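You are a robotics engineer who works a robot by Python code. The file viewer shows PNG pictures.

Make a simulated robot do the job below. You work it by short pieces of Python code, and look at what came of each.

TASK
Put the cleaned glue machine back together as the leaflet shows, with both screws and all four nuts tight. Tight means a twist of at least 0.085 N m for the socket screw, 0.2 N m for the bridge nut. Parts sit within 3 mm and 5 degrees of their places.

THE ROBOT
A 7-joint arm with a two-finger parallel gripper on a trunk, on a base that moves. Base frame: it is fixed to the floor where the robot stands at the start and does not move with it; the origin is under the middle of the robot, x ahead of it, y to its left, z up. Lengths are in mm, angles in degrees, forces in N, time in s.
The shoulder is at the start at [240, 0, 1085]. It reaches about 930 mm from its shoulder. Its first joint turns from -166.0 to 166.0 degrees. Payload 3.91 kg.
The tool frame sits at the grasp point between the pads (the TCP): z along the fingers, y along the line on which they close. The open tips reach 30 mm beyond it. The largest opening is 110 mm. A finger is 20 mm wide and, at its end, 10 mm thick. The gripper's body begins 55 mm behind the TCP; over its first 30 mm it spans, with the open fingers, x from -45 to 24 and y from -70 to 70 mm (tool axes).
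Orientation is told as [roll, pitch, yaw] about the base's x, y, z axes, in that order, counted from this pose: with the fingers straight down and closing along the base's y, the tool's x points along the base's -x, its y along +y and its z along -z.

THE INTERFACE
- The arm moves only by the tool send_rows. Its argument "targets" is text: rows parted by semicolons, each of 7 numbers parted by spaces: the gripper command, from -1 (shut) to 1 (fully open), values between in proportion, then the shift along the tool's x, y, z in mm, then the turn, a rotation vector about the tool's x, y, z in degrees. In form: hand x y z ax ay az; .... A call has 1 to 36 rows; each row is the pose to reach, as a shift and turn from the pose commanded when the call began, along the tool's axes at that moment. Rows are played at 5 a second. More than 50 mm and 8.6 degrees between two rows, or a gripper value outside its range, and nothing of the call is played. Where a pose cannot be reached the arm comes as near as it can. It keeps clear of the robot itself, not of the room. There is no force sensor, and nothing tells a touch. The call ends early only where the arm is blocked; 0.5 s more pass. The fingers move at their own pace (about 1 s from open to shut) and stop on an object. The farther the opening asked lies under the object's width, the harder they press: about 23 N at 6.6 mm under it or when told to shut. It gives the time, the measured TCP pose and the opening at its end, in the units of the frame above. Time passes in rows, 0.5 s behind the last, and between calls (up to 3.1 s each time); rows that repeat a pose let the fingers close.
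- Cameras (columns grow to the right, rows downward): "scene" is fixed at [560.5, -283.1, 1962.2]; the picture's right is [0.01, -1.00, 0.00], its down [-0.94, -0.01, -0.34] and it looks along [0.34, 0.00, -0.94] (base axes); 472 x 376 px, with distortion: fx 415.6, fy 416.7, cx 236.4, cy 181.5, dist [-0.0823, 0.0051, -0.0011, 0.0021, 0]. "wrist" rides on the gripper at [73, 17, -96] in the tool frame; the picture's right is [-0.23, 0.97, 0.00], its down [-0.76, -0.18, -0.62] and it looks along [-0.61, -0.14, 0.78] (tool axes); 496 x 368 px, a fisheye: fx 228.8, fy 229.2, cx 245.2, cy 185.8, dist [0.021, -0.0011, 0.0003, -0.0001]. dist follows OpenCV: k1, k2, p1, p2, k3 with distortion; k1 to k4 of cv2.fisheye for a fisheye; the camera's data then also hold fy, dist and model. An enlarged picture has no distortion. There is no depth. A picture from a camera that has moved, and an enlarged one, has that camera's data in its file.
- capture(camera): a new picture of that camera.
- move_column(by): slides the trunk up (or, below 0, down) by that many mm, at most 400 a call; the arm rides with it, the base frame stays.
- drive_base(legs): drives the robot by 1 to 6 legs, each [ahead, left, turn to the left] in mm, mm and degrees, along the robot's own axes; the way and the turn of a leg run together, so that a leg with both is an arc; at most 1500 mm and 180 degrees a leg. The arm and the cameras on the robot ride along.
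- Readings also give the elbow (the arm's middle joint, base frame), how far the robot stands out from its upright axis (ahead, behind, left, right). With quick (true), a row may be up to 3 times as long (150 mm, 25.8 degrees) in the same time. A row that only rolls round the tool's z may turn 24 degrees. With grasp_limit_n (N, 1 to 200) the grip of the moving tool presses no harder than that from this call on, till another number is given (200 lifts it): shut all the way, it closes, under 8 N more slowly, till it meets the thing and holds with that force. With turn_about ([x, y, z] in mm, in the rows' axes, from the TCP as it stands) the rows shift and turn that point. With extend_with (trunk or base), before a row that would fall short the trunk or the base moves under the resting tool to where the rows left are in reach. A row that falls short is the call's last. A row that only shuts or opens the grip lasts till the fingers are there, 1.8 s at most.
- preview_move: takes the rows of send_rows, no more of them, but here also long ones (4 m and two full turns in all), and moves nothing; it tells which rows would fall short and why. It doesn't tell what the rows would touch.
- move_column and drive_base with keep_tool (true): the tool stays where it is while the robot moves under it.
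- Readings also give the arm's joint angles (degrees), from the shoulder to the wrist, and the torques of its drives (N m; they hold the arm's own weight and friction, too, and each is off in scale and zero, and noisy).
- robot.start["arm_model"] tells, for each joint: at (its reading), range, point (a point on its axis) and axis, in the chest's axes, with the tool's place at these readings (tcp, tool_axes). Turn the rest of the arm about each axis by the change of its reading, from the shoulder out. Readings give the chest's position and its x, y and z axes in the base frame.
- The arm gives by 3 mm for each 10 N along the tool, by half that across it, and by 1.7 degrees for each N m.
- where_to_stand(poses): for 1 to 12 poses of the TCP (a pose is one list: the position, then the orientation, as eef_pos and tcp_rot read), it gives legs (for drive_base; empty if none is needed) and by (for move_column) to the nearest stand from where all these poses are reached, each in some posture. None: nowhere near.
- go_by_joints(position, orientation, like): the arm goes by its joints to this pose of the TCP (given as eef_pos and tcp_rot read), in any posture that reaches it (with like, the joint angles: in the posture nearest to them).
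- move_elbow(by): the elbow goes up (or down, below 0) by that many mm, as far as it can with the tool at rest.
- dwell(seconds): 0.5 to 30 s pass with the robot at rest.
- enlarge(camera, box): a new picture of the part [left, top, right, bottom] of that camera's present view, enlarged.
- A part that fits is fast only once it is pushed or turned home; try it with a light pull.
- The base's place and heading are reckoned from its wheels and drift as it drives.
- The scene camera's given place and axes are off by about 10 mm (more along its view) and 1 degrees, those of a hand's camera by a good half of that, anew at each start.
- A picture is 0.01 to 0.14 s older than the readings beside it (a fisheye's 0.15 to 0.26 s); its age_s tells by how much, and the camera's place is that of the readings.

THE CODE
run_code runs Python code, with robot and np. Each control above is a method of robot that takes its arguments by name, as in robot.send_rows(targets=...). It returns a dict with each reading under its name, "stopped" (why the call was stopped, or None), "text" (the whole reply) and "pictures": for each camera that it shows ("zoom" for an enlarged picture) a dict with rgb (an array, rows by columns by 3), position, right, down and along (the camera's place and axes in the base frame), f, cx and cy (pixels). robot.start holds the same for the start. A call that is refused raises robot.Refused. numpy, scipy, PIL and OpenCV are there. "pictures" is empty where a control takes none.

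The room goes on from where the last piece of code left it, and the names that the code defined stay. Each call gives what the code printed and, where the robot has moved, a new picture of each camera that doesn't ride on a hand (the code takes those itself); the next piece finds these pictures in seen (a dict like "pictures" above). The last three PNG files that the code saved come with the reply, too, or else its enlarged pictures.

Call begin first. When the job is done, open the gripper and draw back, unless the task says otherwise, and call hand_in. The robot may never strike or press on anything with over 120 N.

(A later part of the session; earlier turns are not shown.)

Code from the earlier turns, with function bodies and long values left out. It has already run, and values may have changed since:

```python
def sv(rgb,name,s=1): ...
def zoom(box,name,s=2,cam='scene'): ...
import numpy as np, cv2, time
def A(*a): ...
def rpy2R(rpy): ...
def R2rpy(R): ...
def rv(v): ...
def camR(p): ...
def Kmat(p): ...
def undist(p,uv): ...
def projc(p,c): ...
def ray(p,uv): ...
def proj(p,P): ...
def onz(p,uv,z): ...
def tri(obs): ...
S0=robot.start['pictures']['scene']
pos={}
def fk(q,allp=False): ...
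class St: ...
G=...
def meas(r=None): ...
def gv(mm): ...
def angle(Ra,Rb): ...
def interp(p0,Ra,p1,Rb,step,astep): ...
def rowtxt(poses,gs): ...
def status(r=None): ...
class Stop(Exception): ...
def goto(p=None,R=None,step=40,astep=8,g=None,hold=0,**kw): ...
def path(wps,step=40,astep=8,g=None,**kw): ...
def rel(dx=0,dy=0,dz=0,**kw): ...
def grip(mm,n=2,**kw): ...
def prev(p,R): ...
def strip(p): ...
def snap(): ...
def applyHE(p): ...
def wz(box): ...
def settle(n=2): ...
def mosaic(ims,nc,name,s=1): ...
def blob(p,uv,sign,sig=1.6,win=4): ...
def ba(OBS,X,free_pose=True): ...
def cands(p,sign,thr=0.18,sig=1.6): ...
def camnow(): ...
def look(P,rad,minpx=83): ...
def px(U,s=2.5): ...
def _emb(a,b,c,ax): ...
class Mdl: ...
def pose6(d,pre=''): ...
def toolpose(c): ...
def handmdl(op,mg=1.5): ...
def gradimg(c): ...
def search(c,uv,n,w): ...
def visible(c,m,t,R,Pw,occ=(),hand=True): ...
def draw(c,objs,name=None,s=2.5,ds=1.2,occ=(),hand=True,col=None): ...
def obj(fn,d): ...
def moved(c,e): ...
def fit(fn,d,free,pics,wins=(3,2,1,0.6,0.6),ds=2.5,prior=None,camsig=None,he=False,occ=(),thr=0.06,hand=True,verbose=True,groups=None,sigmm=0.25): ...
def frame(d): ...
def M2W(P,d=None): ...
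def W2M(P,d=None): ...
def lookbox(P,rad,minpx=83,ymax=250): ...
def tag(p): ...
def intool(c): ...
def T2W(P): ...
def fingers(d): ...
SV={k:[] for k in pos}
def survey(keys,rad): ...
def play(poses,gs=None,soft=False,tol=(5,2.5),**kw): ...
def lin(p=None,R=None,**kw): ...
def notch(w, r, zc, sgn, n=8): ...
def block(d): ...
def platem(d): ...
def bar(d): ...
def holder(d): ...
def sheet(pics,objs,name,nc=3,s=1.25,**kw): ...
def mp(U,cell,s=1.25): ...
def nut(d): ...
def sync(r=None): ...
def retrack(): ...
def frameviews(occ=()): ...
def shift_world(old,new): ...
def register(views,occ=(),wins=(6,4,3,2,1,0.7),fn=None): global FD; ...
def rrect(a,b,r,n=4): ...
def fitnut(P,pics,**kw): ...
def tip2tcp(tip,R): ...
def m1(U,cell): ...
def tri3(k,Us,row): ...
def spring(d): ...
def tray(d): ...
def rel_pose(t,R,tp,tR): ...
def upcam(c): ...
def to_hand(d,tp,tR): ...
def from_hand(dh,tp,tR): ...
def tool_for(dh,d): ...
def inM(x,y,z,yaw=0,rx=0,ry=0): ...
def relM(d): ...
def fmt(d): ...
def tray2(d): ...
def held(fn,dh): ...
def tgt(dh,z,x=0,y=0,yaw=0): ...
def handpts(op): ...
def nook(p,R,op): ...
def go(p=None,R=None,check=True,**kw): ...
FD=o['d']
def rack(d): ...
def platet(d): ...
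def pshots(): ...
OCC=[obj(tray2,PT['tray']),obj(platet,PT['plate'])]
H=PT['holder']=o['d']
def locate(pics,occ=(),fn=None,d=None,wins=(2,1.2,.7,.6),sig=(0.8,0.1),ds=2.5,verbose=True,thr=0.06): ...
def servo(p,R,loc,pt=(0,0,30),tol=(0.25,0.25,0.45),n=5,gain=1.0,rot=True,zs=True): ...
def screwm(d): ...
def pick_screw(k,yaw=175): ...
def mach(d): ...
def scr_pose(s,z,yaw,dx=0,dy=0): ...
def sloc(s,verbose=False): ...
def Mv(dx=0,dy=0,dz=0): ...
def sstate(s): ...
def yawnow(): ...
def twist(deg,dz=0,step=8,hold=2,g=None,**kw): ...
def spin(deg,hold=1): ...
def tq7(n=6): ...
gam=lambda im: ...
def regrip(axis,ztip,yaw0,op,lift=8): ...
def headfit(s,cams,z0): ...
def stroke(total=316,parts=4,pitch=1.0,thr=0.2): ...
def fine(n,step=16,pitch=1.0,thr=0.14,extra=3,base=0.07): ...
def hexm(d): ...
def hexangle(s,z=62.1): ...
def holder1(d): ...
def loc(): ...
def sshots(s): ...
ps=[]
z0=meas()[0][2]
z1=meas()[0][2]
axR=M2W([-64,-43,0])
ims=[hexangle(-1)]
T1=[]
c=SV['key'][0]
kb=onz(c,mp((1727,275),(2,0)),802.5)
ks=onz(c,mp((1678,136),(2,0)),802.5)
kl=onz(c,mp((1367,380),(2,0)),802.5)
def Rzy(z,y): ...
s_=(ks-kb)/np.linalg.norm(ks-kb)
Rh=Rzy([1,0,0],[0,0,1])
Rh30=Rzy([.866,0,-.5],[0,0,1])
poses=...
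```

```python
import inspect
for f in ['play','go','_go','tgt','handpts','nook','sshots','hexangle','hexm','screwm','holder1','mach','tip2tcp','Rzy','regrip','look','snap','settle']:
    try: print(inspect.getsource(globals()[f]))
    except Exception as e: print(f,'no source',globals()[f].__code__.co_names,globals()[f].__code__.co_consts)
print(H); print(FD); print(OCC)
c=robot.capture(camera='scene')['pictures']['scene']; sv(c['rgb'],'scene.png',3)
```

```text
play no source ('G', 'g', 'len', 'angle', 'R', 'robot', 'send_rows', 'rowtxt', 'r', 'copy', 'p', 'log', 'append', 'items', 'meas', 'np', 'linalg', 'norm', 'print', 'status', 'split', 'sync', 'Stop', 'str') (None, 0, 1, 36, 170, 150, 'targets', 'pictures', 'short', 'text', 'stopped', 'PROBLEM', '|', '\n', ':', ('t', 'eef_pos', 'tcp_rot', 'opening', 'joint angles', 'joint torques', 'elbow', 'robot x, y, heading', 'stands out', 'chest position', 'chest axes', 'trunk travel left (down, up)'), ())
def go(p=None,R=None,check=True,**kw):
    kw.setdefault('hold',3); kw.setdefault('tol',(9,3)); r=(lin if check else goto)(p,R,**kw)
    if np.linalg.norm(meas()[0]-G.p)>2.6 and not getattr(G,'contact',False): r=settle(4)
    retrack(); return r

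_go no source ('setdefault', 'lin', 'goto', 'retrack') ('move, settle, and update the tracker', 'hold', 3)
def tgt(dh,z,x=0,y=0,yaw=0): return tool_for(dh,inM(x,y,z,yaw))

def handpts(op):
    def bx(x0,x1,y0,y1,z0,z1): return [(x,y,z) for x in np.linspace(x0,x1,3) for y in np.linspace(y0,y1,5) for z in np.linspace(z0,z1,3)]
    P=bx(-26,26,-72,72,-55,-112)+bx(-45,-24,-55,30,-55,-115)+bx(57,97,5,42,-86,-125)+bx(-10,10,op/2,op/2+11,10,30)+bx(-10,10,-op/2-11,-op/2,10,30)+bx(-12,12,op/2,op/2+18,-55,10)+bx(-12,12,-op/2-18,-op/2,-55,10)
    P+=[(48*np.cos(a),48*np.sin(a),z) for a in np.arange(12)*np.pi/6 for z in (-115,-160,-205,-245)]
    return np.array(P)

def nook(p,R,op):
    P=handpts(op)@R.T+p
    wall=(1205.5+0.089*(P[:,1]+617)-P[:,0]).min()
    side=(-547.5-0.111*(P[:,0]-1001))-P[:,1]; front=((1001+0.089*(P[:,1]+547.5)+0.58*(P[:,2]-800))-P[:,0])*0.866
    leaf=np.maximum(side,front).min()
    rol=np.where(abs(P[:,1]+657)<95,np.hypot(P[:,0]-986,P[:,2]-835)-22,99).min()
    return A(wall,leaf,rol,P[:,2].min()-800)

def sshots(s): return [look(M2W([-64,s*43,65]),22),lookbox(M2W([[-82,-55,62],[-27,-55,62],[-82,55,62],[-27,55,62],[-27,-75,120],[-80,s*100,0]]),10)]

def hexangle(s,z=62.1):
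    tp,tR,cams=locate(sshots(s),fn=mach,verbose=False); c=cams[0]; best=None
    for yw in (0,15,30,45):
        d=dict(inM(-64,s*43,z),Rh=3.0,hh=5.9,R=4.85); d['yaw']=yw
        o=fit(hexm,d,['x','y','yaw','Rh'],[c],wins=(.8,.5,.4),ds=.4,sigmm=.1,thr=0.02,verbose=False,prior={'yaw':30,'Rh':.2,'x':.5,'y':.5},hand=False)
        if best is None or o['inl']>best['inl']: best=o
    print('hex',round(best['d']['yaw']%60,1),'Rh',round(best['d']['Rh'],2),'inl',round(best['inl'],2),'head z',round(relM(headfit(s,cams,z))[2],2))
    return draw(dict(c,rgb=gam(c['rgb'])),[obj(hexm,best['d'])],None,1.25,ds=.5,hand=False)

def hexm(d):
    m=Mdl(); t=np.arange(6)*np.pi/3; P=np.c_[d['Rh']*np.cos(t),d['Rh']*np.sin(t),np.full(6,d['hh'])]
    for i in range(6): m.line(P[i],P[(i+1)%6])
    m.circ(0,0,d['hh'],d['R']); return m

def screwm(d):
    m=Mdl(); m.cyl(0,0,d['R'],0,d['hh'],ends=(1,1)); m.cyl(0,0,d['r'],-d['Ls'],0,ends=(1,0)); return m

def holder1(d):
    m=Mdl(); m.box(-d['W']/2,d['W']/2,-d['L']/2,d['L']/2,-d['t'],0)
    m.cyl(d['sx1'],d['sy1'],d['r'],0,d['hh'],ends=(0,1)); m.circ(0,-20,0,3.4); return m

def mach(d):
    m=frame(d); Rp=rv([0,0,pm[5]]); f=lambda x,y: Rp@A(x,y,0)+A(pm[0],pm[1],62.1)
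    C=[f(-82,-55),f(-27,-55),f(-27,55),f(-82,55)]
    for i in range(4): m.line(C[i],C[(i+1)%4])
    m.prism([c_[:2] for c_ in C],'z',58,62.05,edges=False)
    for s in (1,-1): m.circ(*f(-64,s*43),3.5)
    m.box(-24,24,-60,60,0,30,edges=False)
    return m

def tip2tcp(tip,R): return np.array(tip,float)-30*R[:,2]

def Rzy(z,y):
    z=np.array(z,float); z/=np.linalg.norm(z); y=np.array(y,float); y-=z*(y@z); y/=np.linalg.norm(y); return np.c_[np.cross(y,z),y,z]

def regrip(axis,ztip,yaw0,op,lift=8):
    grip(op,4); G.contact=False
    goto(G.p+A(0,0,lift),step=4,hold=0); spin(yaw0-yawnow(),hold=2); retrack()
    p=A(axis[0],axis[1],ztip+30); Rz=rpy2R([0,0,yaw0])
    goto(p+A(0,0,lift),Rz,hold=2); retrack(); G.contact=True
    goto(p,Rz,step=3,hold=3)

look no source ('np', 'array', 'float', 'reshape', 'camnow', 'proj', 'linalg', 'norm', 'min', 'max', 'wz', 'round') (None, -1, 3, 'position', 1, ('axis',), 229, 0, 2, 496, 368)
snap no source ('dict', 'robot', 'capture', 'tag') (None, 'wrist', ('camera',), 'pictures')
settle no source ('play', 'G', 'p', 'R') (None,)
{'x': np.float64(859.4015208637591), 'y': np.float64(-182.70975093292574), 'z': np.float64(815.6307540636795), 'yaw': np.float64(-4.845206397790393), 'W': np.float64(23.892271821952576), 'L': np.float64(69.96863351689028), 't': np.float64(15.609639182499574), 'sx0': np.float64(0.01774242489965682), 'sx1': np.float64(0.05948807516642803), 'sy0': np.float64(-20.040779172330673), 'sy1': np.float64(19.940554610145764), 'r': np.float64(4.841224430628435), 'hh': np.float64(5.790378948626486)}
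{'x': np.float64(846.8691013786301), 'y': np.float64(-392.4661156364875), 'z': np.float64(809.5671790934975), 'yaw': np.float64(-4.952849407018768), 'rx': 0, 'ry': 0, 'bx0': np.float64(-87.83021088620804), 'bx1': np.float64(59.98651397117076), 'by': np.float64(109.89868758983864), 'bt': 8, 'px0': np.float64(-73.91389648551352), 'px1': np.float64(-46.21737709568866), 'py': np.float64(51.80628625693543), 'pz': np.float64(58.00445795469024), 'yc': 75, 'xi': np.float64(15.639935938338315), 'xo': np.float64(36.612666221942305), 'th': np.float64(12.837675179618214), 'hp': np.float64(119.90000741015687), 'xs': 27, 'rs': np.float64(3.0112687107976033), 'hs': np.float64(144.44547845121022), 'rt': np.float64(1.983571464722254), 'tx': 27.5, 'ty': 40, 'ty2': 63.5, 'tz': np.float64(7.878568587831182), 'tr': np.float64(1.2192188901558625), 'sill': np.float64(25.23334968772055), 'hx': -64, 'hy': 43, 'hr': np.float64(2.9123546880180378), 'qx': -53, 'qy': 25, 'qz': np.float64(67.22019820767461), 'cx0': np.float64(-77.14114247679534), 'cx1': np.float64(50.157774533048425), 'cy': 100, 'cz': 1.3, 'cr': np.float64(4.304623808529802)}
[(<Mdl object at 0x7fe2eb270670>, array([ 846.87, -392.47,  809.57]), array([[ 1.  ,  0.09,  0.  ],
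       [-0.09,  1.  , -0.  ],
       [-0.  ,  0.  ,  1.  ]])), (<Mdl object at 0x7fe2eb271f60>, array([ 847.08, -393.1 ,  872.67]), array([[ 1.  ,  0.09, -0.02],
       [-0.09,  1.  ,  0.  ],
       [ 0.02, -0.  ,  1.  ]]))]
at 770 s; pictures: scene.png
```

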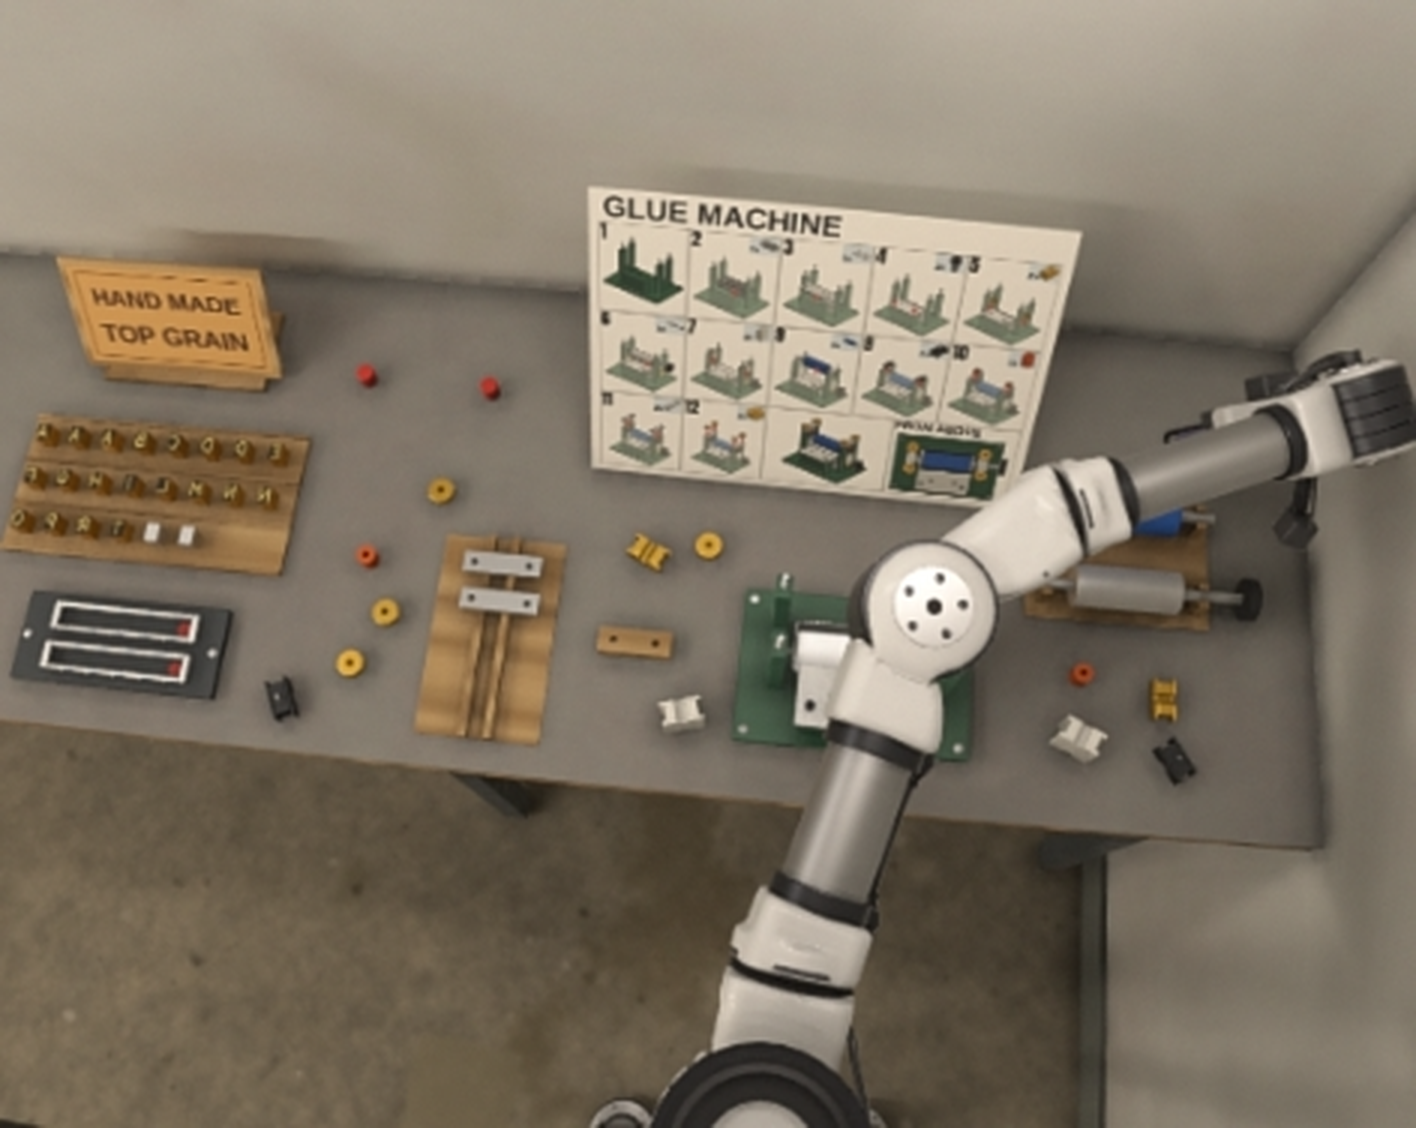

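```python
go([960,-640,1040],[0,-10,10]); go([830,-400,1060],0); print(status())
print(G.r['text'])
r=robot.drive_base(legs=[[50,-50,0]]); print(r['text'])
G.r=robot.dwell(seconds=1); sync(); print(status())
o=register([([850,-400,1020],-5),([850,-390,1020],55),([840,-380,1020],115),([835,-400,1020],175)],fn=mach)
print(fmt(FD)); print(fmt(o['d'])); print(o['E'])
sheet(o['cams'][:6],[obj(mach,o['d'])],'reg.png')
```

```text
t=773 p=[ 829.3 -399.1 1058.6] rpy=[ 0.1 -0.2  0.2] dev=[-0.67  0.86 -1.4 ]/0.29 open=60.2 q=[-46 104  69 118  68 101 103] tq=[ 0.51 20.29 -6.56 -2.57 -0.1   0.05  0.04] 
t: 773.4
eef_pos: [829.3, -399.1, 1058.6]
tcp_rot: [0.1, -0.2, 0.2]
opening: 60.2
joint angles: [-46.1, 103.8, 69.0, 118.0, 67.7, 101.3, 102.9]
joint torques: [0.51, 20.29, -6.56, -2.57, -0.1, 0.05, 0.04]
elbow: [716.8, -62.2, 1182.4]
joints allow a turn about the tool's z of: [70.0, -280.0]
trunk travel left (down, up): [-598.0, 84.0]
robot x, y, heading: [211.1, -290.8, -0.2]
stands out: [662.0, 340.0, 340.0, 340.0]
chest position: [351.9, -290.8, 1082.6]
chest axes: [[1.0, -0.0025, 0.0001], [0.0025, 1.0, -0.0002], [-0.0001, 0.0002, 1.0]]
t: 774.8
eef_pos: [879.2, -447.5, 1059.6]
tcp_rot: [0.1, -0.1, 0.2]
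opening: 60.2
joint angles: [-46.2, 103.8, 69.0, 118.0, 67.7, 101.3, 103.0]
joint torques: [-0.14, 19.26, -6.72, -2.06, -0.01, 0.01, 0.08]
elbow: [766.1, -117.0, 1181.4]
trunk travel left (down, up): [-598.0, 85.0]
robot x, y, heading: [262.4, -342.2, -0.2]
stands out: [662.0, 340.0, 340.0, 340.0]
chest position: [403.9, -341.2, 1083.2]
chest axes: [[1.0, -0.0021, -0.0004], [0.0021, 1.0, 0.0002], [0.0004, -0.0002, 1.0]]
t=776 p=[ 879.2 -447.6 1059.9] rpy=[ 0.1 -0.1  0.2] dev=[0. 0. 0.]/0.00 open=60.2 q=[-46 104  69 118  68 101 103] tq=[-0.17 19.54 -6.81 -1.85  0.02 -0.01  0.05] 
x=846.32(0.20) y=-391.93(0.20) yaw=-4.91(0.04) | med 0.27 inl 0.64 n [412, 402, 362, 549, 385, 391, 412, 337]
x=846.34(0.20) y=-391.96(0.20) z=809.77(0.20) yaw=-4.93(0.04) | med 0.20 inl 0.65 n [410, 395, 355, 537, 373, 382, 408, 328]
x=846.87 y=-392.47 z=809.57 rx=0.00 ry=0.00 yaw=-4.95
x=846.34 y=-391.96 z=809.77 rx=0.00 ry=0.00 yaw=-4.93
[[ 0.61 -0.39  0.06  0.1  -0.11 -0.  ]
 [-0.12  0.01  0.34  0.06 -0.03 -0.02]
 [-0.23 -0.02 -0.45 -0.08 -0.01  0.01]
 [-0.26  0.4   0.05 -0.11  0.05  0.01]]
at 785 s; pictures: scene, reg.png
```

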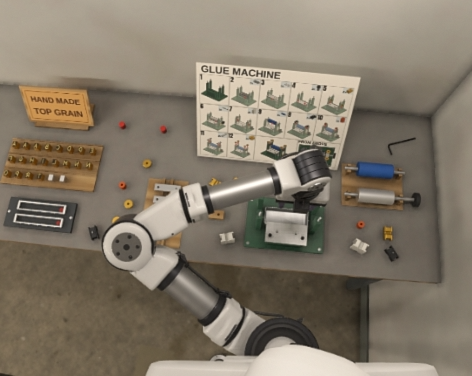

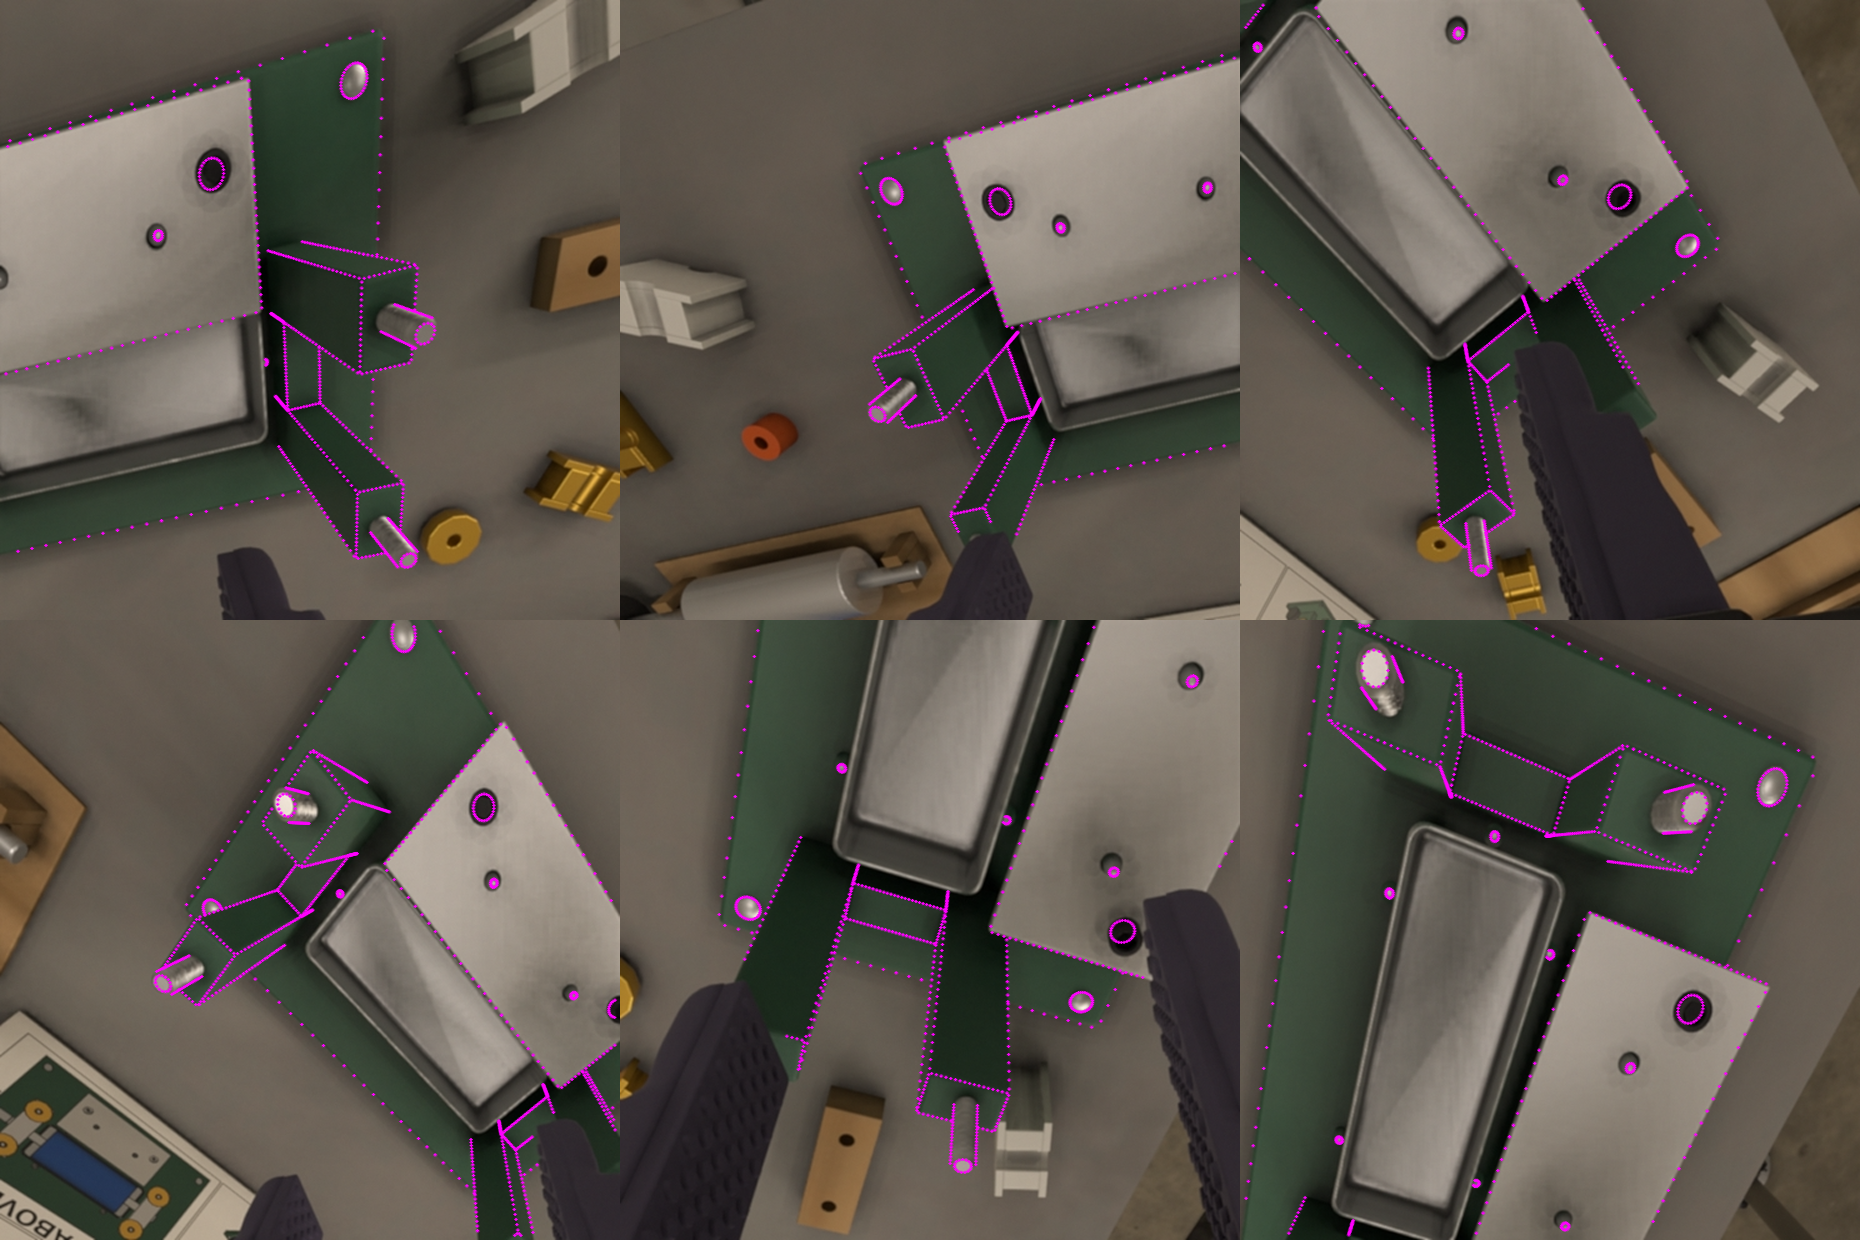

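```python
old=dict(FD); FD=o['d']; shift_world(old,FD)
def shiftd(d,old,new):
    t0,R0_=pose6(old); t1,R1_=pose6(new); p=R1_@R0_.T@(A(d['x'],d['y'],d['z'])-t0)+t1; d['x'],d['y'],d['z']=p; d['yaw']+=new['yaw']-old['yaw']
shiftd(H,old,FD)
go([850,-430,1030],13)
for z in (1000,900,830): print(z,prev([1066,-719,z],13), nook(A(1066,-719,z),rpy2R([0,0,13]),30))
go([980,-660,1000],13); print(status(),G.r['elbow'])
go([1055,-715,930],13); print(status(),G.r['elbow'])
KP=[look([1082,-750,802],55),look([1072,-718,802],24)]
mosaic([gam(c['rgb']) for c in KP],2,'k.png',1.9)
```

```text
1000 every row is in reach [ 70.33  87.27  99.   170.  ]
900 every row is in reach [70.33 87.27 51.3  70.  ]
830 every row is in reach [70.33 87.27 40.7   0.  ]
t=793 p=[ 978.7 -661.2  998.6] rpy=[ 0.1  0.3 12.9] dev=[-0.93 -0.96 -1.01]/0.26 open=60.2 q=[ -9 102  86  83  78  96  92] tq=[-0.61 27.04 -7.88 -0.82  0.1  -0.01  0.01]  [855.6, -322.0, 1160.5]
t=795 p=[1057.8 -713.8  930.8] rpy=[ 0.2 -0.2 12.8] dev=[2.28 0.94 0.68]/0.33 open=60.2 q=[  6  96  92  56  84  92 106] tq=[ 0.16 32.64 -6.4  -0.56  0.   -0.04  0.07]  [855.3, -412.9, 1118.1]
at 795 s; pictures: scene, k.png
```

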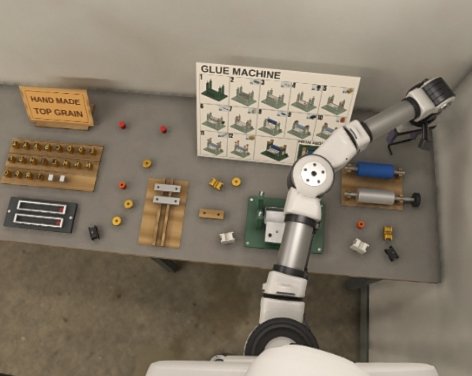

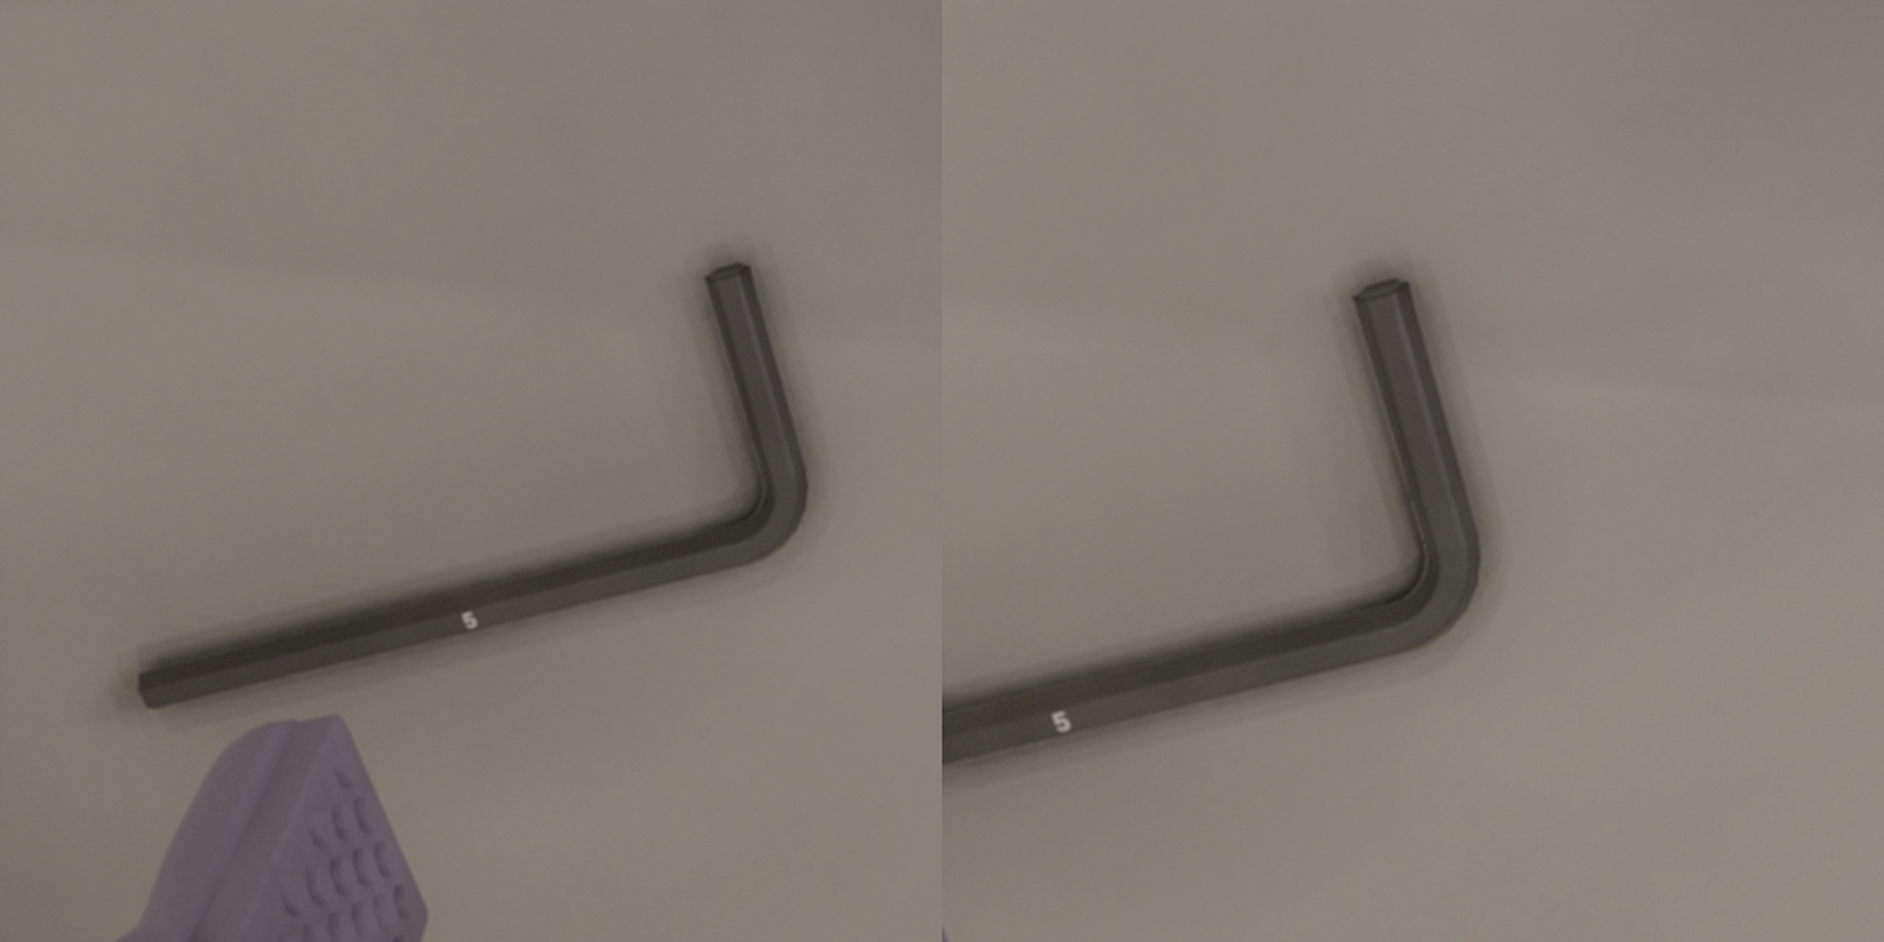

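```python
def keym(d):
    m=Mdl(); s=d['s']/2; R=s/np.cos(np.pi/6); hx=[(R,0),(R/2,s),(-R/2,s),(-R,0),(-R/2,-s),(R/2,-s)]; rb=d['rb']
    m.prism(hx,'x',rb,d['a'],ends=(0,1)); m.prism(hx,'y',rb,d['b'],ends=(0,1))
    if d.get('bend',1):
        t=np.linspace(0,np.pi/2,5)
        for u,z in hx:
            P=[(rb-(rb-u)*np.sin(a),rb-(rb-u)*np.cos(a),z) for a in t]
            for i in range(4): m.line(P[i],P[i+1])
        for i in range(4):
            f=lambda u,a:(rb-(rb-u)*np.sin(a),rb-(rb-u)*np.cos(a))
            m.prism([f(R*.7,t[i]),f(-R*.7,t[i]),f(-R*.7,t[i+1]),f(R*.7,t[i+1])],'z',-s*.95,s*.95,edges=False)
    return m
grip(40,3)
for p,y in (([1070,-715,900],65),([1075,-730,900],-25),([1066,-719,880],13)):
    go(p,y); KP+=[look([1088,-755,802],50),look([1072,-718,802],24)]
print(status())
K0=dict(x=1085.3,y=-714.7,z=802.5,yaw=-167,s=5,a=33,b=88,rb=7)
o=fit(keym,K0,['x','y','z','yaw','a','b'],KP,wins=(4,3,2,1.5,1),ds=1.5,camsig=(0.5,0.1),thr=0.03)
o=fit(keym,o['d'],['x','y','z','yaw','a','b','s','rb'],KP,wins=(1,.7,.5,.4),ds=1,camsig=(0.5,0.1),thr=0.03,sigmm=.15)
K0=o['d']; print(o['E'])
mosaic([draw(dict(c,rgb=gam(c['rgb'])),[obj(keym,K0)],None,1.25,ds=1.5) for c in o['cams'][2:]],3,'k.png')
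```

```text
t=804 p=[1064.5 -719.9  878.3] rpy=[ 0.  -0.3 12.8] dev=[-1.3  -0.78 -1.52]/0.33 open=40.4 q=[  7  92  94  53  86  88 107] tq=[-0.06 33.35 -6.02 -0.51 -0.06  0.05  0.06] 
x=1085.25(0.47) y=-712.81(0.27) z=798.59(0.98) yaw=-165.07(0.07) a=33.71(0.17) b=94.02(0.47) | med 0.16 inl 0.81 n [231, 178, 225, 148, 213, 159, 181, 145]
x=1084.59(0.60) y=-712.45(0.27) z=800.06(1.35) yaw=-165.05(0.06) a=33.61(0.23) b=93.59(0.62) s=5.01(0.04) rb=8.28(0.11) | med 0.11 inl 0.74 n [292, 238, 283, 205, 270, 221, 210, 169]
[[-0.14 -0.32  0.1  -0.01  0.01  0.05]
 [ 0.08  0.33  0.5   0.02 -0.01  0.04]
 [ 0.31 -0.01 -0.35  0.01 -0.01 -0.08]
 [-0.26 -0.   -0.24  0.02  0.02 -0.01]]
at 804 s; pictures: scene, k.png
```

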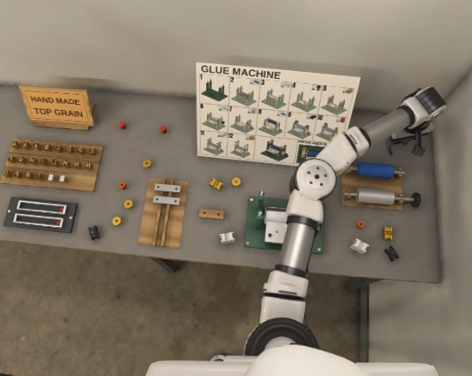

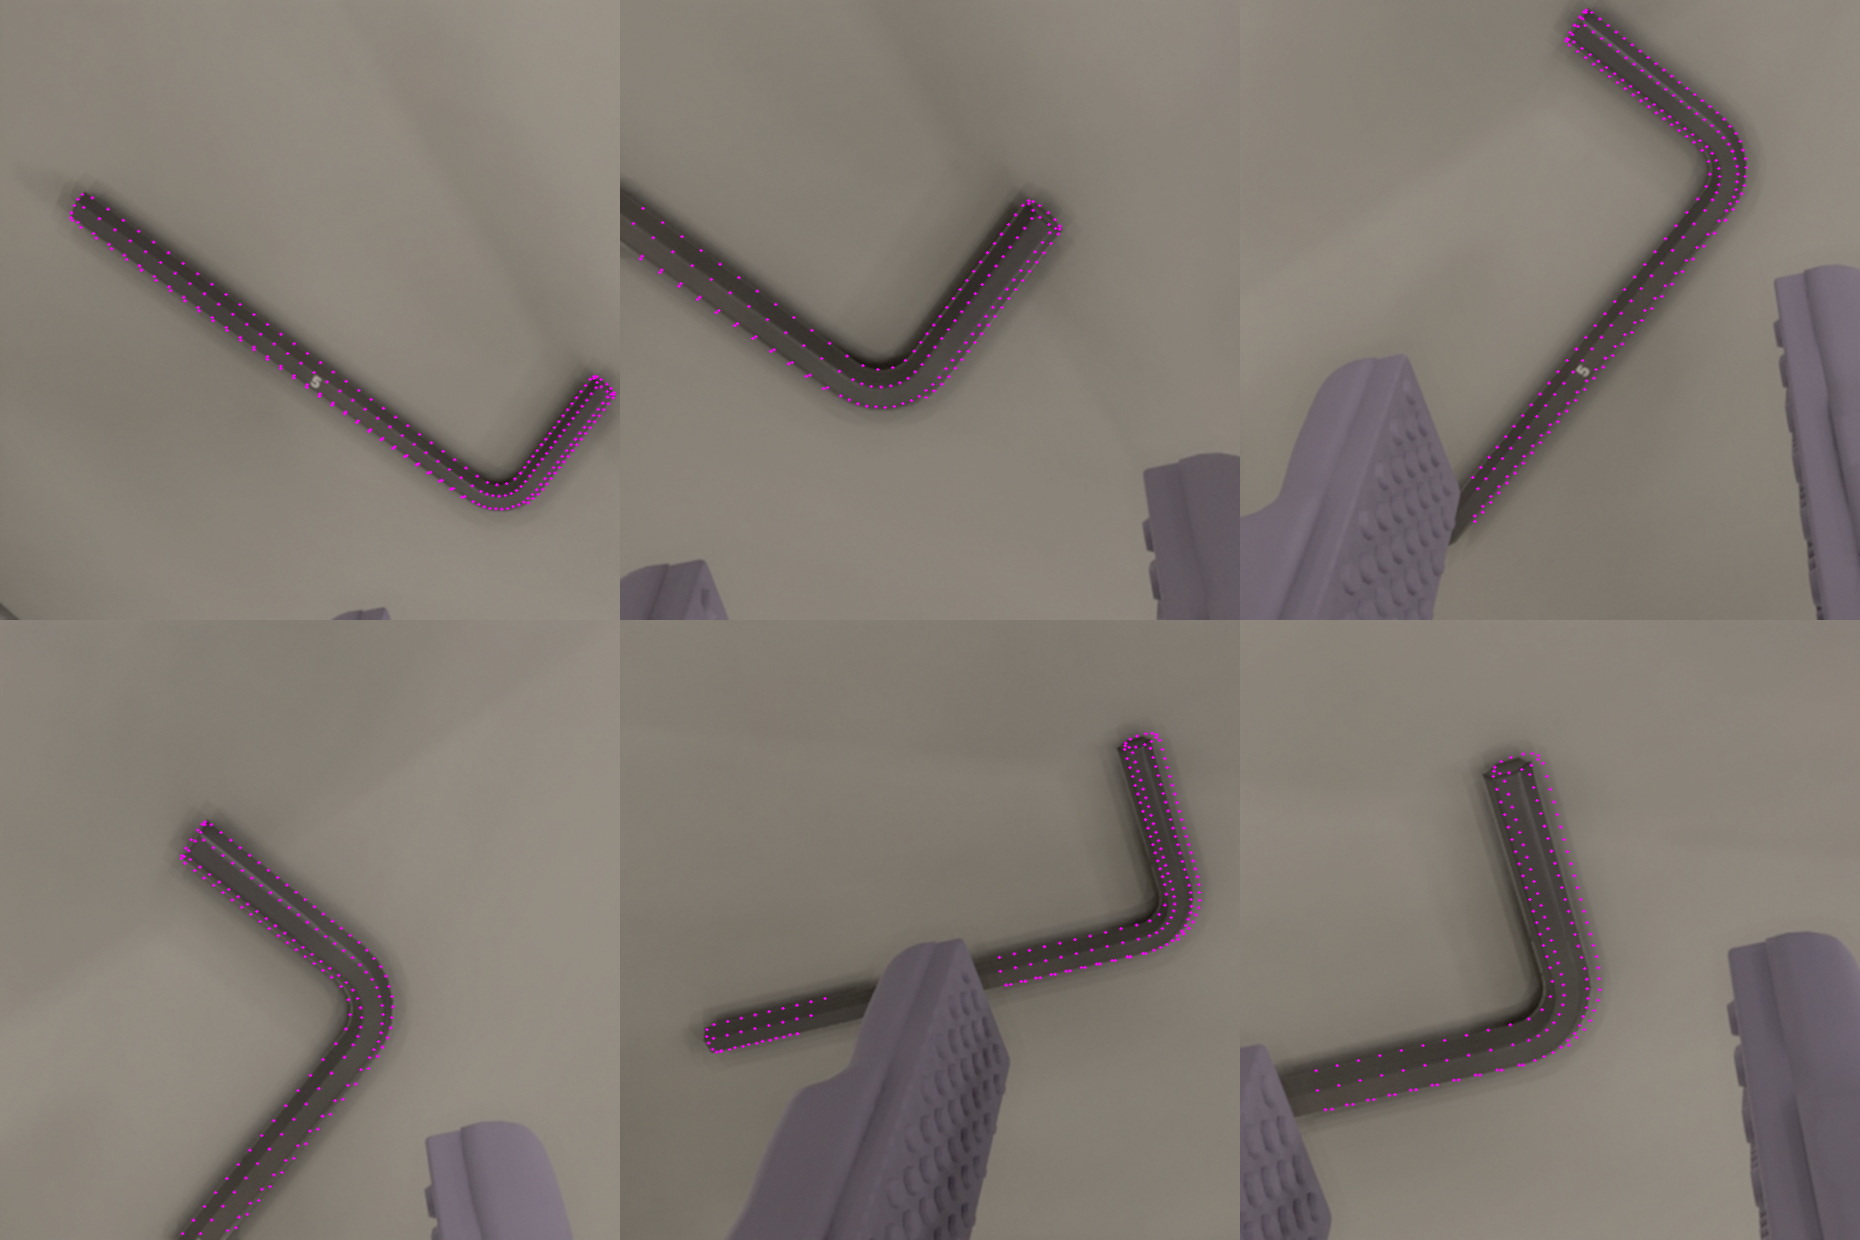

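```python
K0=dict(K0,z=802.5,x=1083.5,y=-713.2,s=5,a=33,b=92.4,rb=8)
o=fit(keym,K0,['x','y','yaw','a','b'],KP,wins=(2,1.5,1,.7,.5),ds=1,camsig=(0.8,0.1),thr=0.05,sigmm=.15); print(o['E']); K0=o['d']
grip(22,3)
t,R=pose6(K0); kp=t+R@A(21,0,0); print(kp)
go([kp[0],kp[1],850],K0['yaw']+180); print(status())
KQ=[look([1088,-755,802],50),look([1072,-718,802],24)]
o=fit(keym,K0,['x','y','yaw'],KQ,wins=(2,1.5,1,.7,.5),ds=1,thr=0.05,sigmm=.15)
mosaic([draw(dict(c,rgb=gam(c['rgb'])),[obj(keym,o['d'])],None,1.9,ds=1.5) for c in o['cams']],2,'k.png')
```

```text
x=1083.79(0.43) y=-712.72(0.41) yaw=-165.09(0.06) a=33.15(0.07) b=92.42(0.19) | med 0.11 inl 0.74 n [291, 236, 284, 205, 275, 221, 242, 204]
[[ 0.19 -0.71 -0.04  0.03  0.    0.04]
 [ 0.05  0.72  0.53  0.03 -0.01  0.04]
 [ 0.5  -0.75 -0.84  0.01  0.02 -0.1 ]
 [-0.74  0.74  0.99  0.04  0.01  0.02]]
[1063.5  -718.12  802.5 ]
t=807 p=[1064.  -716.3  850.8] rpy=[ 0.  -0.3 14.7] dev=[0.42 1.66 0.71]/0.34 open=22.2 q=[  7  90  95  54  87  86 104] tq=[-0.42 32.79 -6.4  -0.16  0.05 -0.07  0.07] 
x=1083.67(0.05) y=-713.55(0.03) yaw=-165.41(0.06) | med 0.10 inl 0.81 n [210, 168]
at 807 s; pictures: scene, k.png
```

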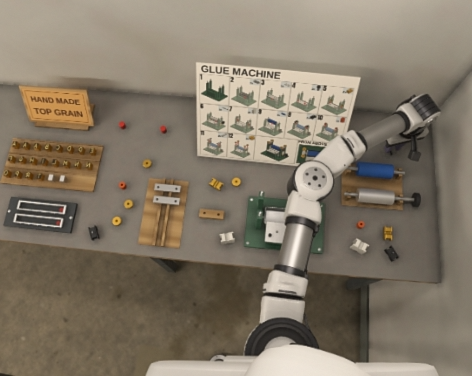

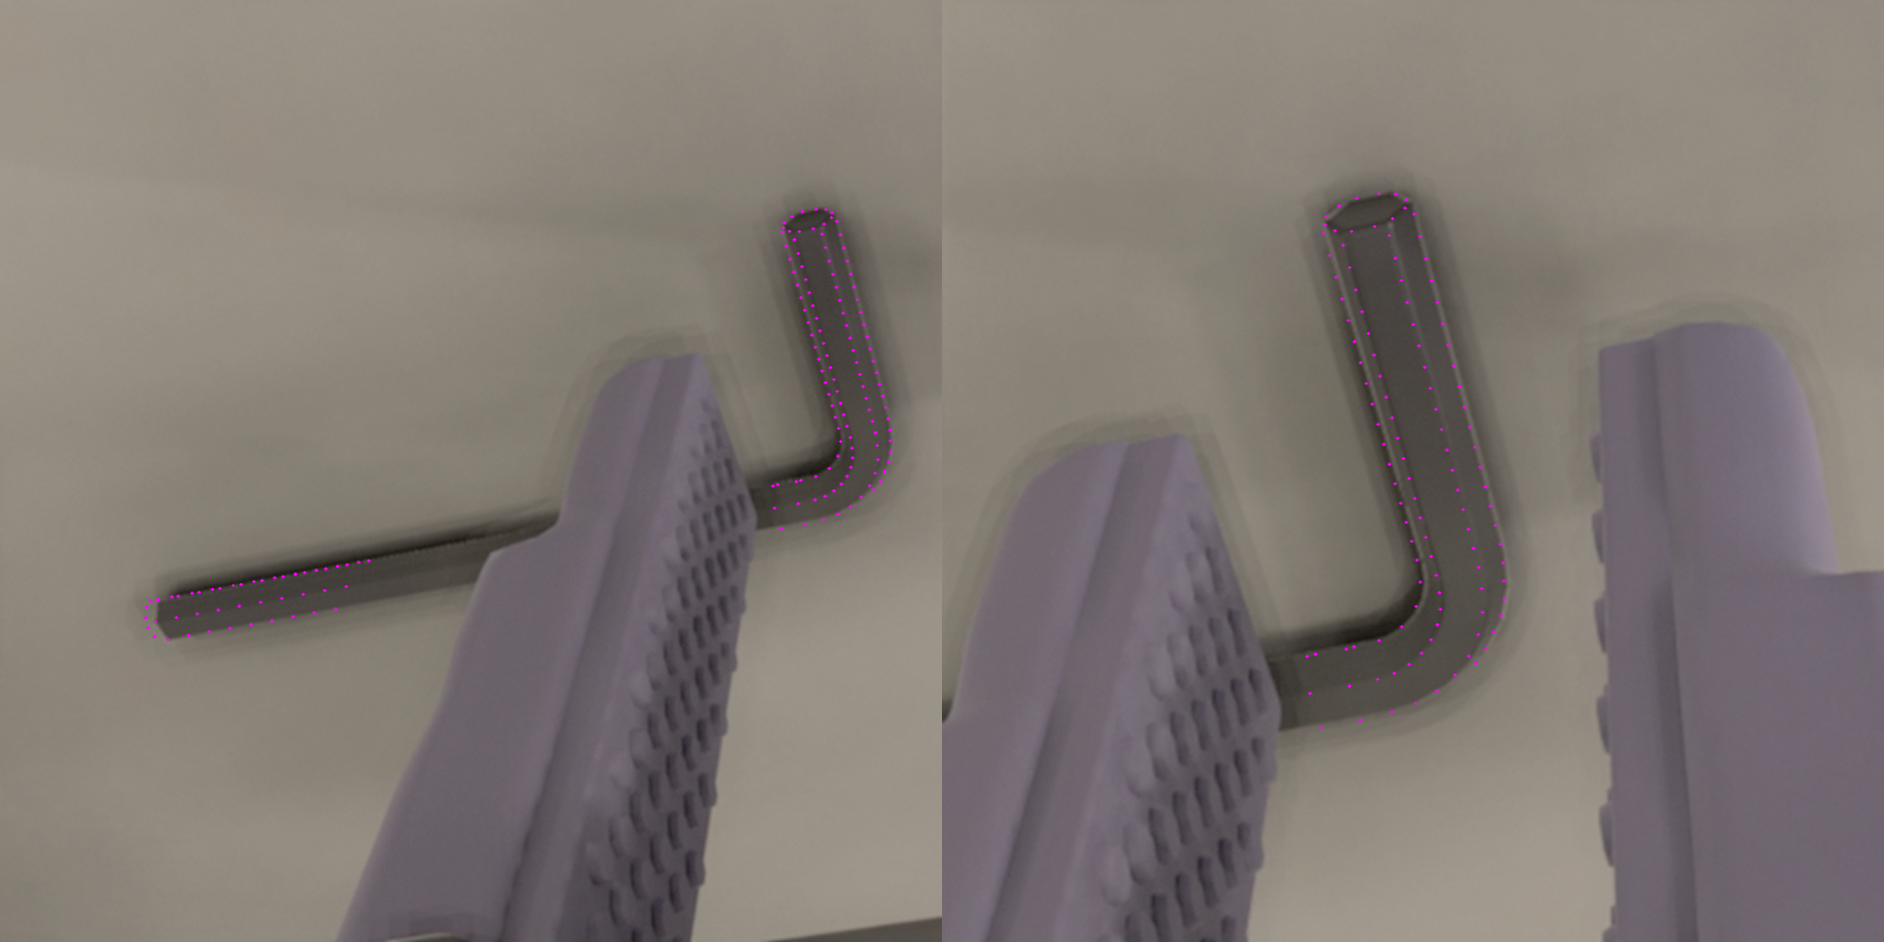

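```python
K0=dict(o['d'],b=91.5); KHOME=dict(K0); t,R=pose6(K0); kp=t+R@A(20.5,0,0)
go([kp[0],kp[1],835],K0['yaw']+180,step=5); grip(14,3)
def kshots(d):
    t,R=pose6(d); return [lookbox([t+R@A(0,d['b'],0),t+R@A(d['a'],0,0),t],5),look(t+R@A(14,3,0),24)]
def kinhand(dh,free=('x','y','z','rx','ry','yaw'),wins=(2,1.5,1,.7,.5),prior=None,show=True,pics=None):
    pics=pics or kshots(from_hand(dh,G.p,G.R)); G.kp=pics
    o=fit(keym,dh,list(free),[upcam(c) for c in pics],wins=wins,ds=1,thr=0.05,sigmm=.15,prior=prior)
    if show: mosaic([draw(dict(c,rgb=gam(c['rgb'])),[obj(keym,o['d'])],None,1.9,ds=1.5) for c in o['cams']],2,'k.png')
    return o['d']
kh=kinhand(to_hand(K0,G.p,G.R),('x','y','z','yaw'),show=False); print(status())
G.contact=True; goto([kp[0],kp[1],829.6],step=2,hold=3); print(status())
kh=kinhand(to_hand(K0,*meas()),('x','y','z','yaw'))
```

```text
x=20.96(0.12) y=-0.64(0.05) z=-32.75(0.19) yaw=179.93(0.06) | med 0.09 inl 0.87 n [191, 140]
t=809 p=[1064.  -718.1  835.8] rpy=[ 0.   0.1 14.7] dev=[0.12 0.57 0.71]/0.16 open=14.3 q=[  7  89  96  53  87  85 105] tq=[ 0.02 33.31 -6.18 -0.57 -0.03 -0.02  0.07] 
t=811 p=[1063.1 -717.3  829.8] rpy=[ 0.   0.1 14.7] dev=[-0.73  1.41  0.2 ]/0.16 open=14.3 q=[  8  88  96  53  88  84 105] tq=[ 0.29 33.18 -6.33 -0.13 -0.05  0.04  0.07] 
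x=20.86(0.13) y=-0.54(0.05) z=-27.42(0.20) yaw=179.97(0.06) | med 0.07 inl 0.84 n [189, 141]
at 811 s; pictures: scene, k.png
```

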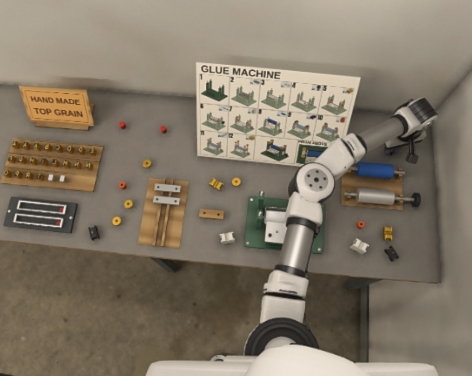

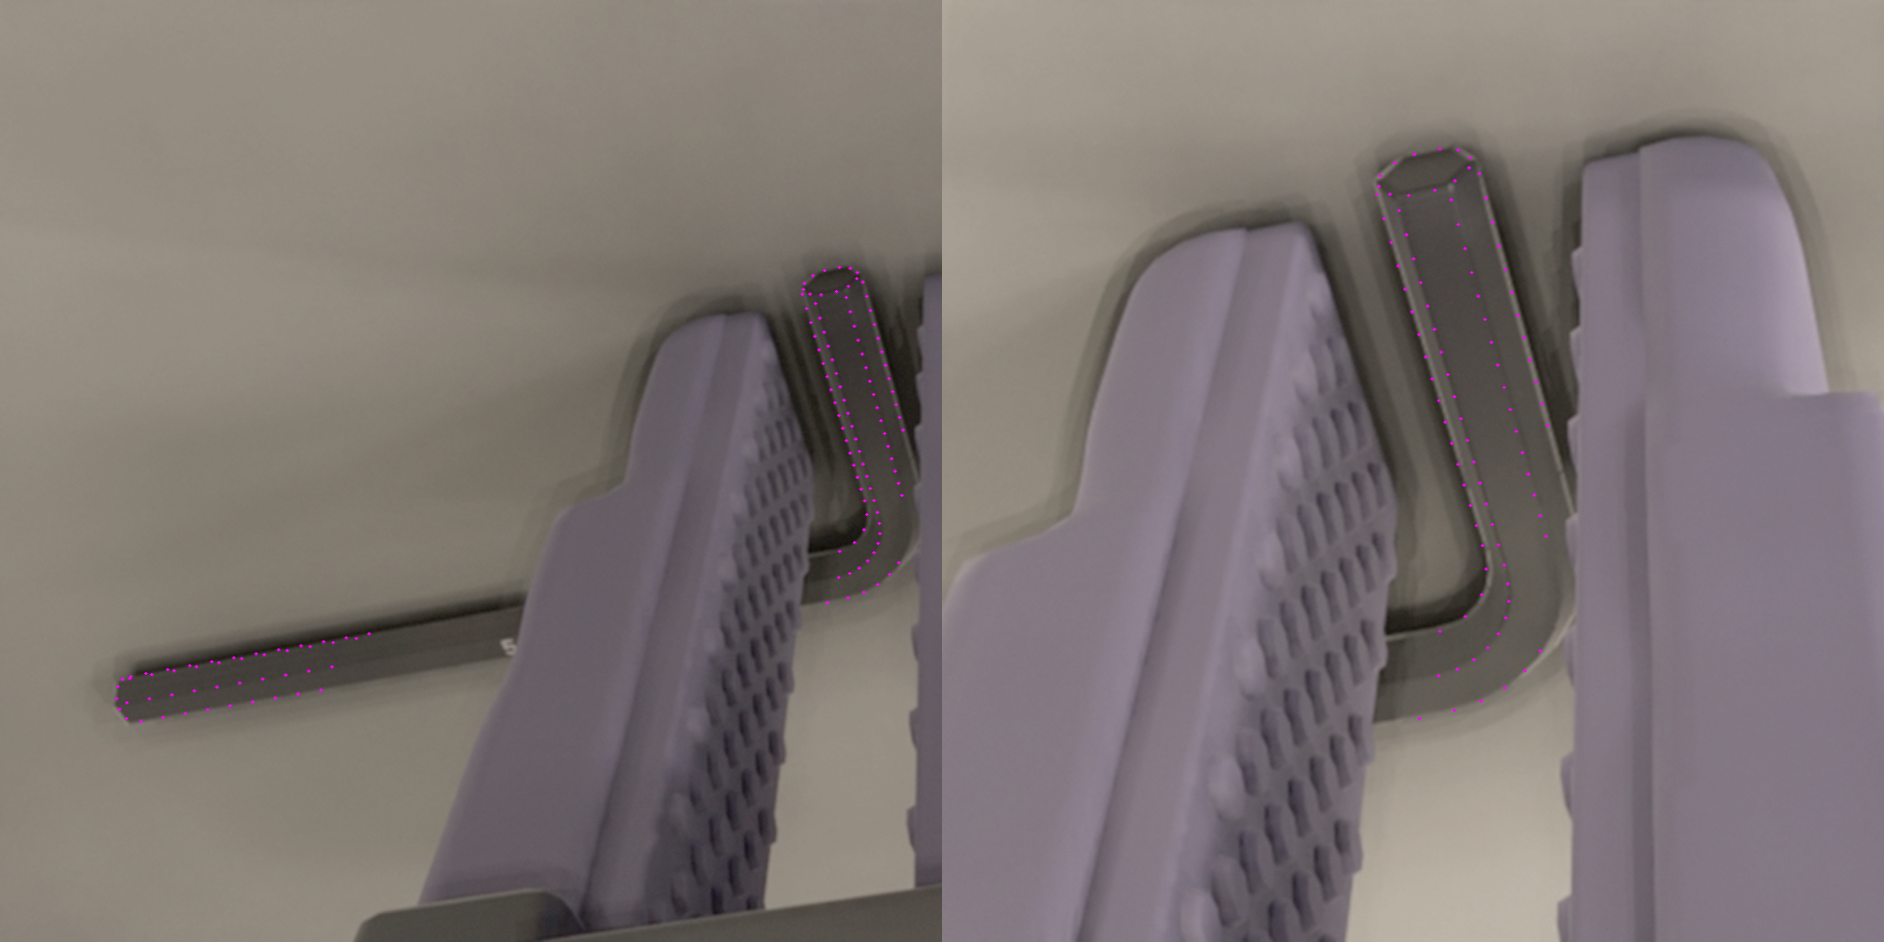

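```python
grip(8,3); print(status()); grip(0,4); print(status())
kh=kinhand(kh,show=False)
rel(dz=4.5,step=1.5,hold=2); print(status()); kh=kinhand(kh,show=False)
for i in range(3):
    G.r=robot.dwell(seconds=5); print(G.r['t'],G.r['opening']); kh=kinhand(kh,show=i==2)
```

```text
t=812 p=[1063.1 -717.3  829.9] rpy=[ 0.   0.1 14.7] dev=[-0.73  1.41  0.3 ]/0.16 open=8.0 q=[  8  88  96  53  88  84 105] tq=[ 0.03 33.11 -6.11 -0.16 -0.03  0.02  0.04] 
t=813 p=[1063.1 -717.3  829.8] rpy=[ 0.   0.1 14.7] dev=[-0.73  1.41  0.2 ]/0.16 open=4.4 q=[  8  88  96  53  88  84 105] tq=[ 0.22 33.35 -6.16 -0.45 -0.03 -0.01  0.07] 
x=22.52(0.85) y=-0.98(0.49) z=-30.26(1.55) rx=1.35(0.73) ry=1.32(1.07) yaw=179.30(0.28) | med 0.05 inl 0.80 n [74, 13]
t=814 p=[1063.4 -719.5  835.2] rpy=[ 0.   0.1 14.7] dev=[-0.43 -0.79  1.1 ]/0.16 open=4.4 q=[  8  89  96  52  87  84 105] tq=[ 0.07 33.47 -6.11 -0.35 -0.04 -0.01  0.12] 
x=21.42(0.70) y=-0.59(0.42) z=-28.54(1.36) rx=0.51(0.64) ry=1.33(0.91) yaw=179.78(0.23) | med 0.06 inl 0.84 n [95, 34]
819.3 4.4
x=21.34(0.70) y=-0.54(0.41) z=-28.39(1.34) rx=0.37(0.63) ry=1.22(0.90) yaw=179.80(0.23) | med 0.06 inl 0.84 n [95, 34]
824.3 4.4
x=21.56(0.72) y=-0.72(0.43) z=-28.90(1.39) rx=0.45(0.65) ry=1.32(0.91) yaw=179.72(0.23) | med 0.06 inl 0.83 n [94, 33]
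829.3 4.4
x=21.33(0.70) y=-0.54(0.41) z=-28.39(1.35) rx=0.20(0.63) ry=1.20(0.90) yaw=179.81(0.23) | med 0.06 inl 0.85 n [95, 34]
at 829 s; pictures: scene, k.png
```

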